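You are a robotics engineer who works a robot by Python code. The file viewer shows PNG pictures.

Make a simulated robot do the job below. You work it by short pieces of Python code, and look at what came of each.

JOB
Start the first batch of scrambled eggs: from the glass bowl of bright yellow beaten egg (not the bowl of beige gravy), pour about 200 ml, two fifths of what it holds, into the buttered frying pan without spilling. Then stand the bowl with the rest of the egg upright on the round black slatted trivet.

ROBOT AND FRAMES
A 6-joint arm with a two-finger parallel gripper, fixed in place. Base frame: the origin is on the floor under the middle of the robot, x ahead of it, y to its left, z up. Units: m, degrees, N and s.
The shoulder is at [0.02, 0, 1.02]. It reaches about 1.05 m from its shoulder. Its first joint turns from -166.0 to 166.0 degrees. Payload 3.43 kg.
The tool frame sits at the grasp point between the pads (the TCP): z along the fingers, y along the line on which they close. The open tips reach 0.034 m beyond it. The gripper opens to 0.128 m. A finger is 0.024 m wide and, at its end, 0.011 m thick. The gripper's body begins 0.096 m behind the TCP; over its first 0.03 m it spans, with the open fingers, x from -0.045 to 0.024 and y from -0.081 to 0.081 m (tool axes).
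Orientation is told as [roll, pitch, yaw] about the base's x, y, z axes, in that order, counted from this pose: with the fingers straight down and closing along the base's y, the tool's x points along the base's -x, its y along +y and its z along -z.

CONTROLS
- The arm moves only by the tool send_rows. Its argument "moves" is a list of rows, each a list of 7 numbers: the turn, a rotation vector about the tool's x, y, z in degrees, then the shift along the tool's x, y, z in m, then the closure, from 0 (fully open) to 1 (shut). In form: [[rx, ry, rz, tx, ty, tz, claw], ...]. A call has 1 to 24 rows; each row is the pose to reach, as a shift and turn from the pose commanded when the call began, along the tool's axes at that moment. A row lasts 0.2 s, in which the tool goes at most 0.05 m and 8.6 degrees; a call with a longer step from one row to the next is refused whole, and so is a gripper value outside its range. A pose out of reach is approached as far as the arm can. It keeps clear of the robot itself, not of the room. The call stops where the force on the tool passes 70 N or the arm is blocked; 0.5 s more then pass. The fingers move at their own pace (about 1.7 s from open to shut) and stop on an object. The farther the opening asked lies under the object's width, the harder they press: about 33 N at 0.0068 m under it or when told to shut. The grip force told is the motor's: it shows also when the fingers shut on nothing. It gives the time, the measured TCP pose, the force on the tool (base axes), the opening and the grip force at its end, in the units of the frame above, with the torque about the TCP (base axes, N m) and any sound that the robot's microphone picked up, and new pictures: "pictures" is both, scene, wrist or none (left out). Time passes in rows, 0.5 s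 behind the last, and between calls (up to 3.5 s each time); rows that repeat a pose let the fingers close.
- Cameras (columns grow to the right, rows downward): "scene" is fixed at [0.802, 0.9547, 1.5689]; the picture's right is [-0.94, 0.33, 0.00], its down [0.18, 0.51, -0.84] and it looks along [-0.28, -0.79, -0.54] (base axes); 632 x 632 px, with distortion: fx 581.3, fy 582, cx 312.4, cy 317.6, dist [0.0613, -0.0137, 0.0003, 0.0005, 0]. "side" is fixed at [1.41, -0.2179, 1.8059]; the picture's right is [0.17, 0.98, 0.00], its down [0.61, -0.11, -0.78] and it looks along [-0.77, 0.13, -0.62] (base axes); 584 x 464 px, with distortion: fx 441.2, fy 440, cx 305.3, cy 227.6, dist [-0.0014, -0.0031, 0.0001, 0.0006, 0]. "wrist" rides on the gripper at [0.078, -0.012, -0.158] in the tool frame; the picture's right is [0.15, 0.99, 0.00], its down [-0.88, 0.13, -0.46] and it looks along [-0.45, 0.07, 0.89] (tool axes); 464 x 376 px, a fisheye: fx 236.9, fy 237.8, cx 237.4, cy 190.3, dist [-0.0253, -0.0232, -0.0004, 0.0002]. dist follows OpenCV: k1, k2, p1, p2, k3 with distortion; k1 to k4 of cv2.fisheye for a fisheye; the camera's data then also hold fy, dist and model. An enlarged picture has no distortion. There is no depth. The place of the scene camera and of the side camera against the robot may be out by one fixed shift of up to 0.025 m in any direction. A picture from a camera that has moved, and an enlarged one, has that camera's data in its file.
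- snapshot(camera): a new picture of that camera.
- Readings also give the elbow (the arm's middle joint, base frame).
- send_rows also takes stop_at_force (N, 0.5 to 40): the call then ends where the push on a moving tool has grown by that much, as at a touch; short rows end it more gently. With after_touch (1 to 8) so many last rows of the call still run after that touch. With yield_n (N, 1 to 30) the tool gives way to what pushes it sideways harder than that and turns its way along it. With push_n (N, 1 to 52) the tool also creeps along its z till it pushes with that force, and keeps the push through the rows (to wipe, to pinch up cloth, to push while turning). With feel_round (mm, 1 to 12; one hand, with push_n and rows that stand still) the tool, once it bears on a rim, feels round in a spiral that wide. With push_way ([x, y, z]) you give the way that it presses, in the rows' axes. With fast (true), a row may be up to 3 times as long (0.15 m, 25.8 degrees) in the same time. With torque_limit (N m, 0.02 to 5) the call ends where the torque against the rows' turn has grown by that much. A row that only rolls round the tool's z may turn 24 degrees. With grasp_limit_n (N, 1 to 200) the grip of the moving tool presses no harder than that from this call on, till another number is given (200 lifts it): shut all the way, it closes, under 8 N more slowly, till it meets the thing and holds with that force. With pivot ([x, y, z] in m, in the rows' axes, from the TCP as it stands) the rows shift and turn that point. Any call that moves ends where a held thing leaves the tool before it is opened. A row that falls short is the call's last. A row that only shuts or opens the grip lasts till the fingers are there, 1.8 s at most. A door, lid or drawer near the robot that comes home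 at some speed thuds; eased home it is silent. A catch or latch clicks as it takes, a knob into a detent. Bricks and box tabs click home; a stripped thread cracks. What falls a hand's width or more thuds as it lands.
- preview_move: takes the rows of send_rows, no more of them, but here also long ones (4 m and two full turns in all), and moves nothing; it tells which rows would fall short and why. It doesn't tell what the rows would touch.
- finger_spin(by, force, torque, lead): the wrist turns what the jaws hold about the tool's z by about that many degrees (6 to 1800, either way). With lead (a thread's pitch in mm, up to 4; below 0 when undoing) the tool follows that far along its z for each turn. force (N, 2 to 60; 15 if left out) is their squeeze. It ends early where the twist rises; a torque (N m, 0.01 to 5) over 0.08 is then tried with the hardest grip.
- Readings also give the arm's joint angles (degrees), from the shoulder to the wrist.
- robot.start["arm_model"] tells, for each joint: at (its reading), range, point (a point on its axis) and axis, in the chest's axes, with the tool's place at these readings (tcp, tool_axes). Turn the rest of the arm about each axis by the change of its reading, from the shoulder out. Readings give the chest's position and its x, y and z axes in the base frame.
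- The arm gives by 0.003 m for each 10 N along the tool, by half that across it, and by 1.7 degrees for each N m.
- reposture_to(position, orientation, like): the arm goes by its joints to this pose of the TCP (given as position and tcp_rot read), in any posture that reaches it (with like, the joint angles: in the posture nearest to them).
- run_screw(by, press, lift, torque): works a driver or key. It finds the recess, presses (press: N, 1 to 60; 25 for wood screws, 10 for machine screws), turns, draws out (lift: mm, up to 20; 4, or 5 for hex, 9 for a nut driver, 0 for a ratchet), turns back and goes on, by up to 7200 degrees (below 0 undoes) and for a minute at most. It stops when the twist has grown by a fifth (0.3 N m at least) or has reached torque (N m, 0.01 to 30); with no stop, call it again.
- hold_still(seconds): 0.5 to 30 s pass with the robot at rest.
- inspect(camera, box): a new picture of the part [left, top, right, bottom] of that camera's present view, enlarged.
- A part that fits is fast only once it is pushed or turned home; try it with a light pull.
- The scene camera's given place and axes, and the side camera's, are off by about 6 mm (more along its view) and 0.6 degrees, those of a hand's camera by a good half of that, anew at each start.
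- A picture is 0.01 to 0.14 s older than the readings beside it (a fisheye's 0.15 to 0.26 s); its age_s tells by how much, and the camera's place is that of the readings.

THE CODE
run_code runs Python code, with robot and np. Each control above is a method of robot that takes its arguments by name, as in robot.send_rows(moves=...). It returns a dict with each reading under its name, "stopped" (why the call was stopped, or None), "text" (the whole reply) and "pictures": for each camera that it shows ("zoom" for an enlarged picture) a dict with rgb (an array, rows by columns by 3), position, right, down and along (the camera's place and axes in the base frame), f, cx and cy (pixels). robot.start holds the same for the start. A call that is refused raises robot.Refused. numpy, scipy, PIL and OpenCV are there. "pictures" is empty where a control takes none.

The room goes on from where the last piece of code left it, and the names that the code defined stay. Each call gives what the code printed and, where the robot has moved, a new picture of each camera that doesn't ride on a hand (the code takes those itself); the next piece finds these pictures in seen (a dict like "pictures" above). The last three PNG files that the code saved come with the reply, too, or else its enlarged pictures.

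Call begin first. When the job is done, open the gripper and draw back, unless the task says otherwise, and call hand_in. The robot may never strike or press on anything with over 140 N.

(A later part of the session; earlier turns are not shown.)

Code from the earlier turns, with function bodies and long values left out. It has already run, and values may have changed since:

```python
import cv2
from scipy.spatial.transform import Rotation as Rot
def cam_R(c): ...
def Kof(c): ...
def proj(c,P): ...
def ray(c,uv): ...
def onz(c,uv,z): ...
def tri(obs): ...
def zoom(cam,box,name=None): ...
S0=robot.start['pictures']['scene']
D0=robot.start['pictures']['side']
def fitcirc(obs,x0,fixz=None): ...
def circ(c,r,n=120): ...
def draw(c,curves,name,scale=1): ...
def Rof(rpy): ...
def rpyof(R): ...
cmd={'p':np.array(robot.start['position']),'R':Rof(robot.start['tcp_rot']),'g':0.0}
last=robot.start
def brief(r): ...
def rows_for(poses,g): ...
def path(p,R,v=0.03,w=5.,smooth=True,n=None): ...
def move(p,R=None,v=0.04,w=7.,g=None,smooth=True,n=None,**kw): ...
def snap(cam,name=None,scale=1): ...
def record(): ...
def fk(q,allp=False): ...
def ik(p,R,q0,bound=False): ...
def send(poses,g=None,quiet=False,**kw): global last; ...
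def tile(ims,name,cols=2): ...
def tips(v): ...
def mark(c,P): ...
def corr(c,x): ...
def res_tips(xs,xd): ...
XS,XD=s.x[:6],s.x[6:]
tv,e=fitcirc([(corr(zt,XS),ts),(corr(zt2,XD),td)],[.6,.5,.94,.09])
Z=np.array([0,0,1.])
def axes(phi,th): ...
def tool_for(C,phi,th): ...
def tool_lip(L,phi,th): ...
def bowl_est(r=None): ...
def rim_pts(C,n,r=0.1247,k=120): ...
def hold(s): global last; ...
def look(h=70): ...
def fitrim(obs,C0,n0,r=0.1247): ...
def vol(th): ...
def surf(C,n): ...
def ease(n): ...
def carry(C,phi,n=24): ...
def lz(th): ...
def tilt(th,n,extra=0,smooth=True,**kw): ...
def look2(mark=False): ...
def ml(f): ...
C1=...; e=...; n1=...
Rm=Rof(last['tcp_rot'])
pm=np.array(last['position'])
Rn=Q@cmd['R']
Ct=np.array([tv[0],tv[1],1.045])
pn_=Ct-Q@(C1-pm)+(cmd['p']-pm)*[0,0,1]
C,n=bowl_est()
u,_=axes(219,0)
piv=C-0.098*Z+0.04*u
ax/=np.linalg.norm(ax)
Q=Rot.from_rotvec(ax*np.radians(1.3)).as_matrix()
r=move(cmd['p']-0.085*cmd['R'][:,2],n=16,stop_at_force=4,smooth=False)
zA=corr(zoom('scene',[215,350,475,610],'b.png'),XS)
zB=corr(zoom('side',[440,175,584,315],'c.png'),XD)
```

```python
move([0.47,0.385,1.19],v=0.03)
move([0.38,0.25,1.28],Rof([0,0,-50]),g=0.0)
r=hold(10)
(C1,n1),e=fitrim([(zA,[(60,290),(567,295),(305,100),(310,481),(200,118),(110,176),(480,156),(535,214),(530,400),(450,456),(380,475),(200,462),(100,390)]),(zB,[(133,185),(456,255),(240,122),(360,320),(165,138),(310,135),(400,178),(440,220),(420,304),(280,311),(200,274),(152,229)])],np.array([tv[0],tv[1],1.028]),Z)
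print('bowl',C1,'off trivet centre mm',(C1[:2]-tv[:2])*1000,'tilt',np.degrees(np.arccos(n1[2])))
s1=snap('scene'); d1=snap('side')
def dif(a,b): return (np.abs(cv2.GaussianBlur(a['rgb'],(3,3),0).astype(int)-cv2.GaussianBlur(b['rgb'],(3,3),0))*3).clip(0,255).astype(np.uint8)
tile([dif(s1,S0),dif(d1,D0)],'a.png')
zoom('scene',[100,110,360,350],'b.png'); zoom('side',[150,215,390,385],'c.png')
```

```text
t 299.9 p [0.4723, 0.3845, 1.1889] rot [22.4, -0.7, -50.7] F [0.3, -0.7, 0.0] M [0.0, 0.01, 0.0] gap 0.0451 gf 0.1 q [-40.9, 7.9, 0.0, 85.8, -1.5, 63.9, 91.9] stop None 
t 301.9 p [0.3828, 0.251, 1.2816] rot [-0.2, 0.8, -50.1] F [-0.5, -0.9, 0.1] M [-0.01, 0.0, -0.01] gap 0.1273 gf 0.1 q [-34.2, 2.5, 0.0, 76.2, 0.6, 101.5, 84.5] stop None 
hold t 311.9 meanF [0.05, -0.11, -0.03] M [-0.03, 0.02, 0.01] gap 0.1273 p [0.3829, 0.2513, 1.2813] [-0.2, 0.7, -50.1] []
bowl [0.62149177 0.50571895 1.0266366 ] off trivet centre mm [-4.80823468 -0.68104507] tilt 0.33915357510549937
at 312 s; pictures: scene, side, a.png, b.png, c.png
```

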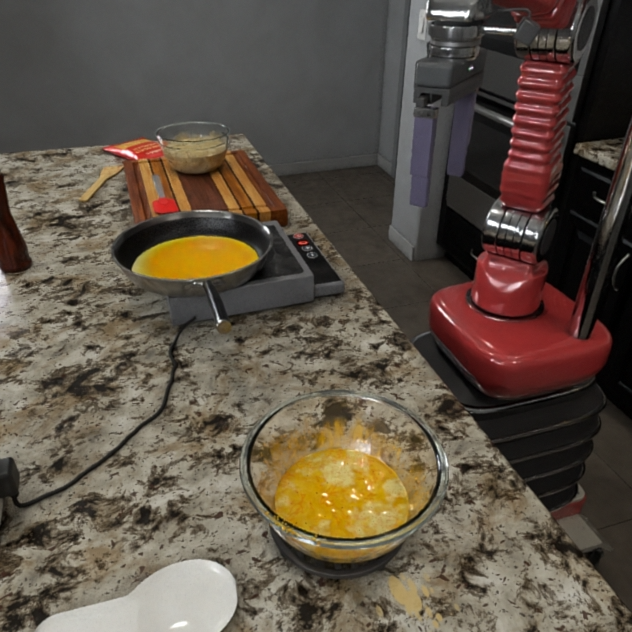

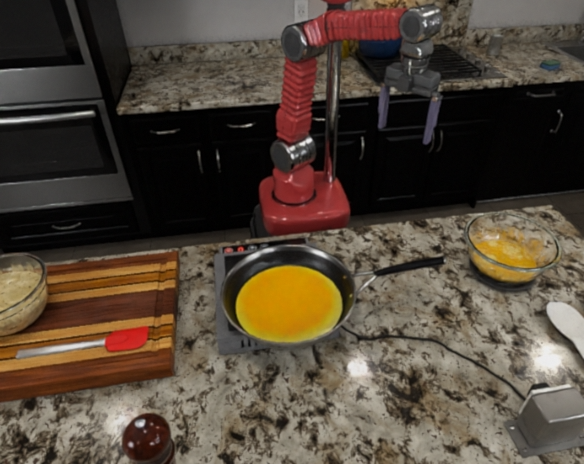

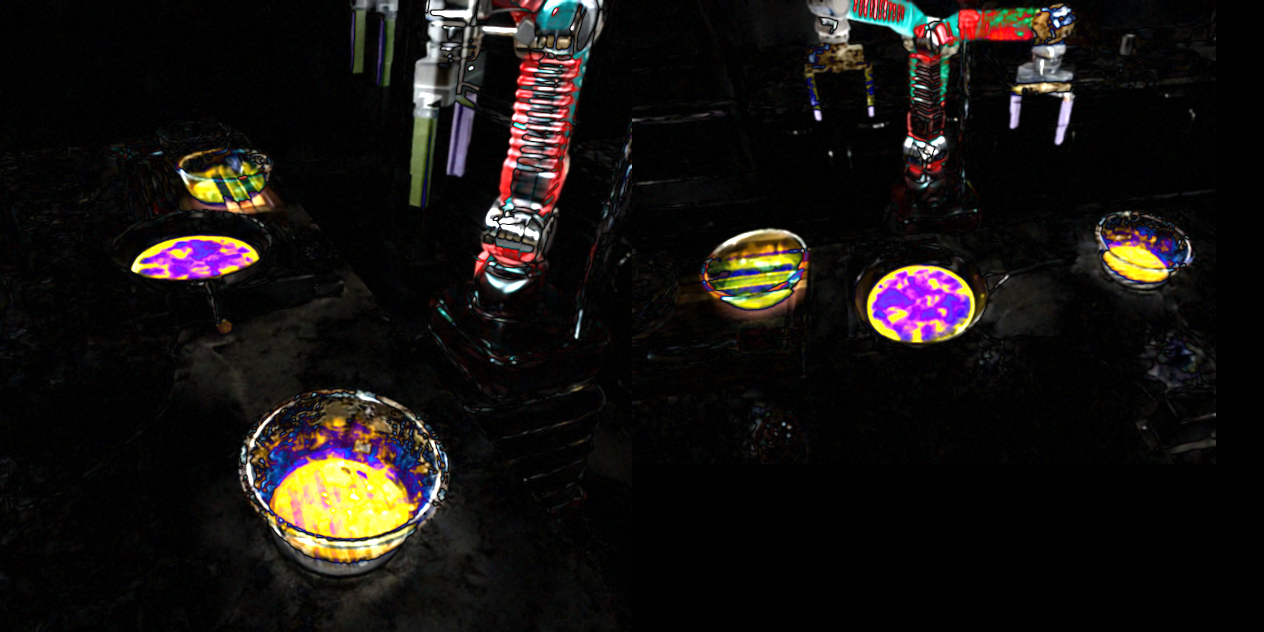

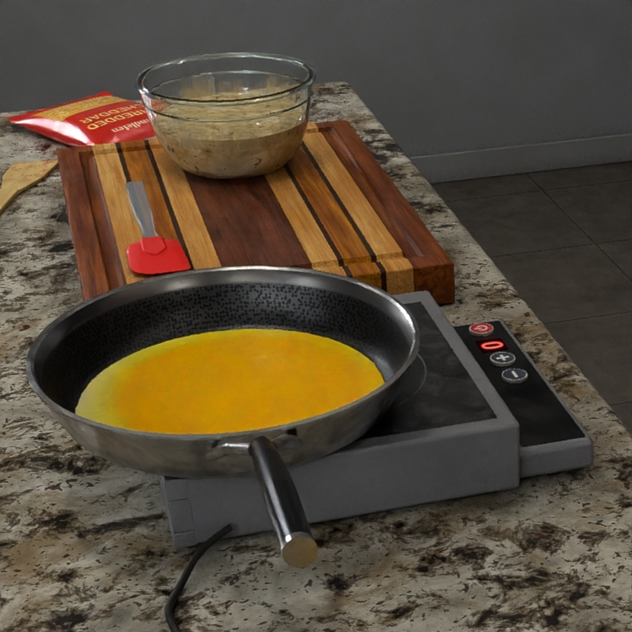

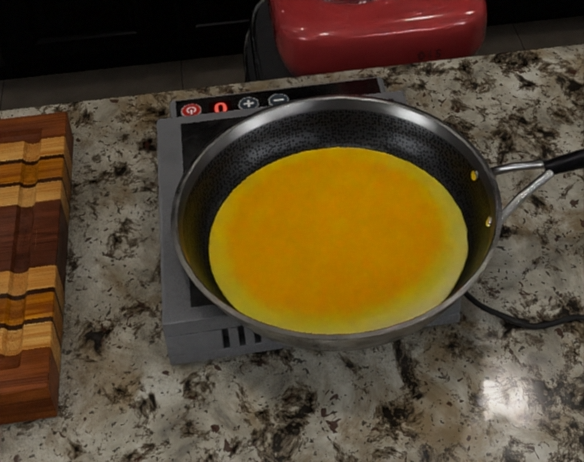

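Request:
hand_in()

```text
Handed in.
```

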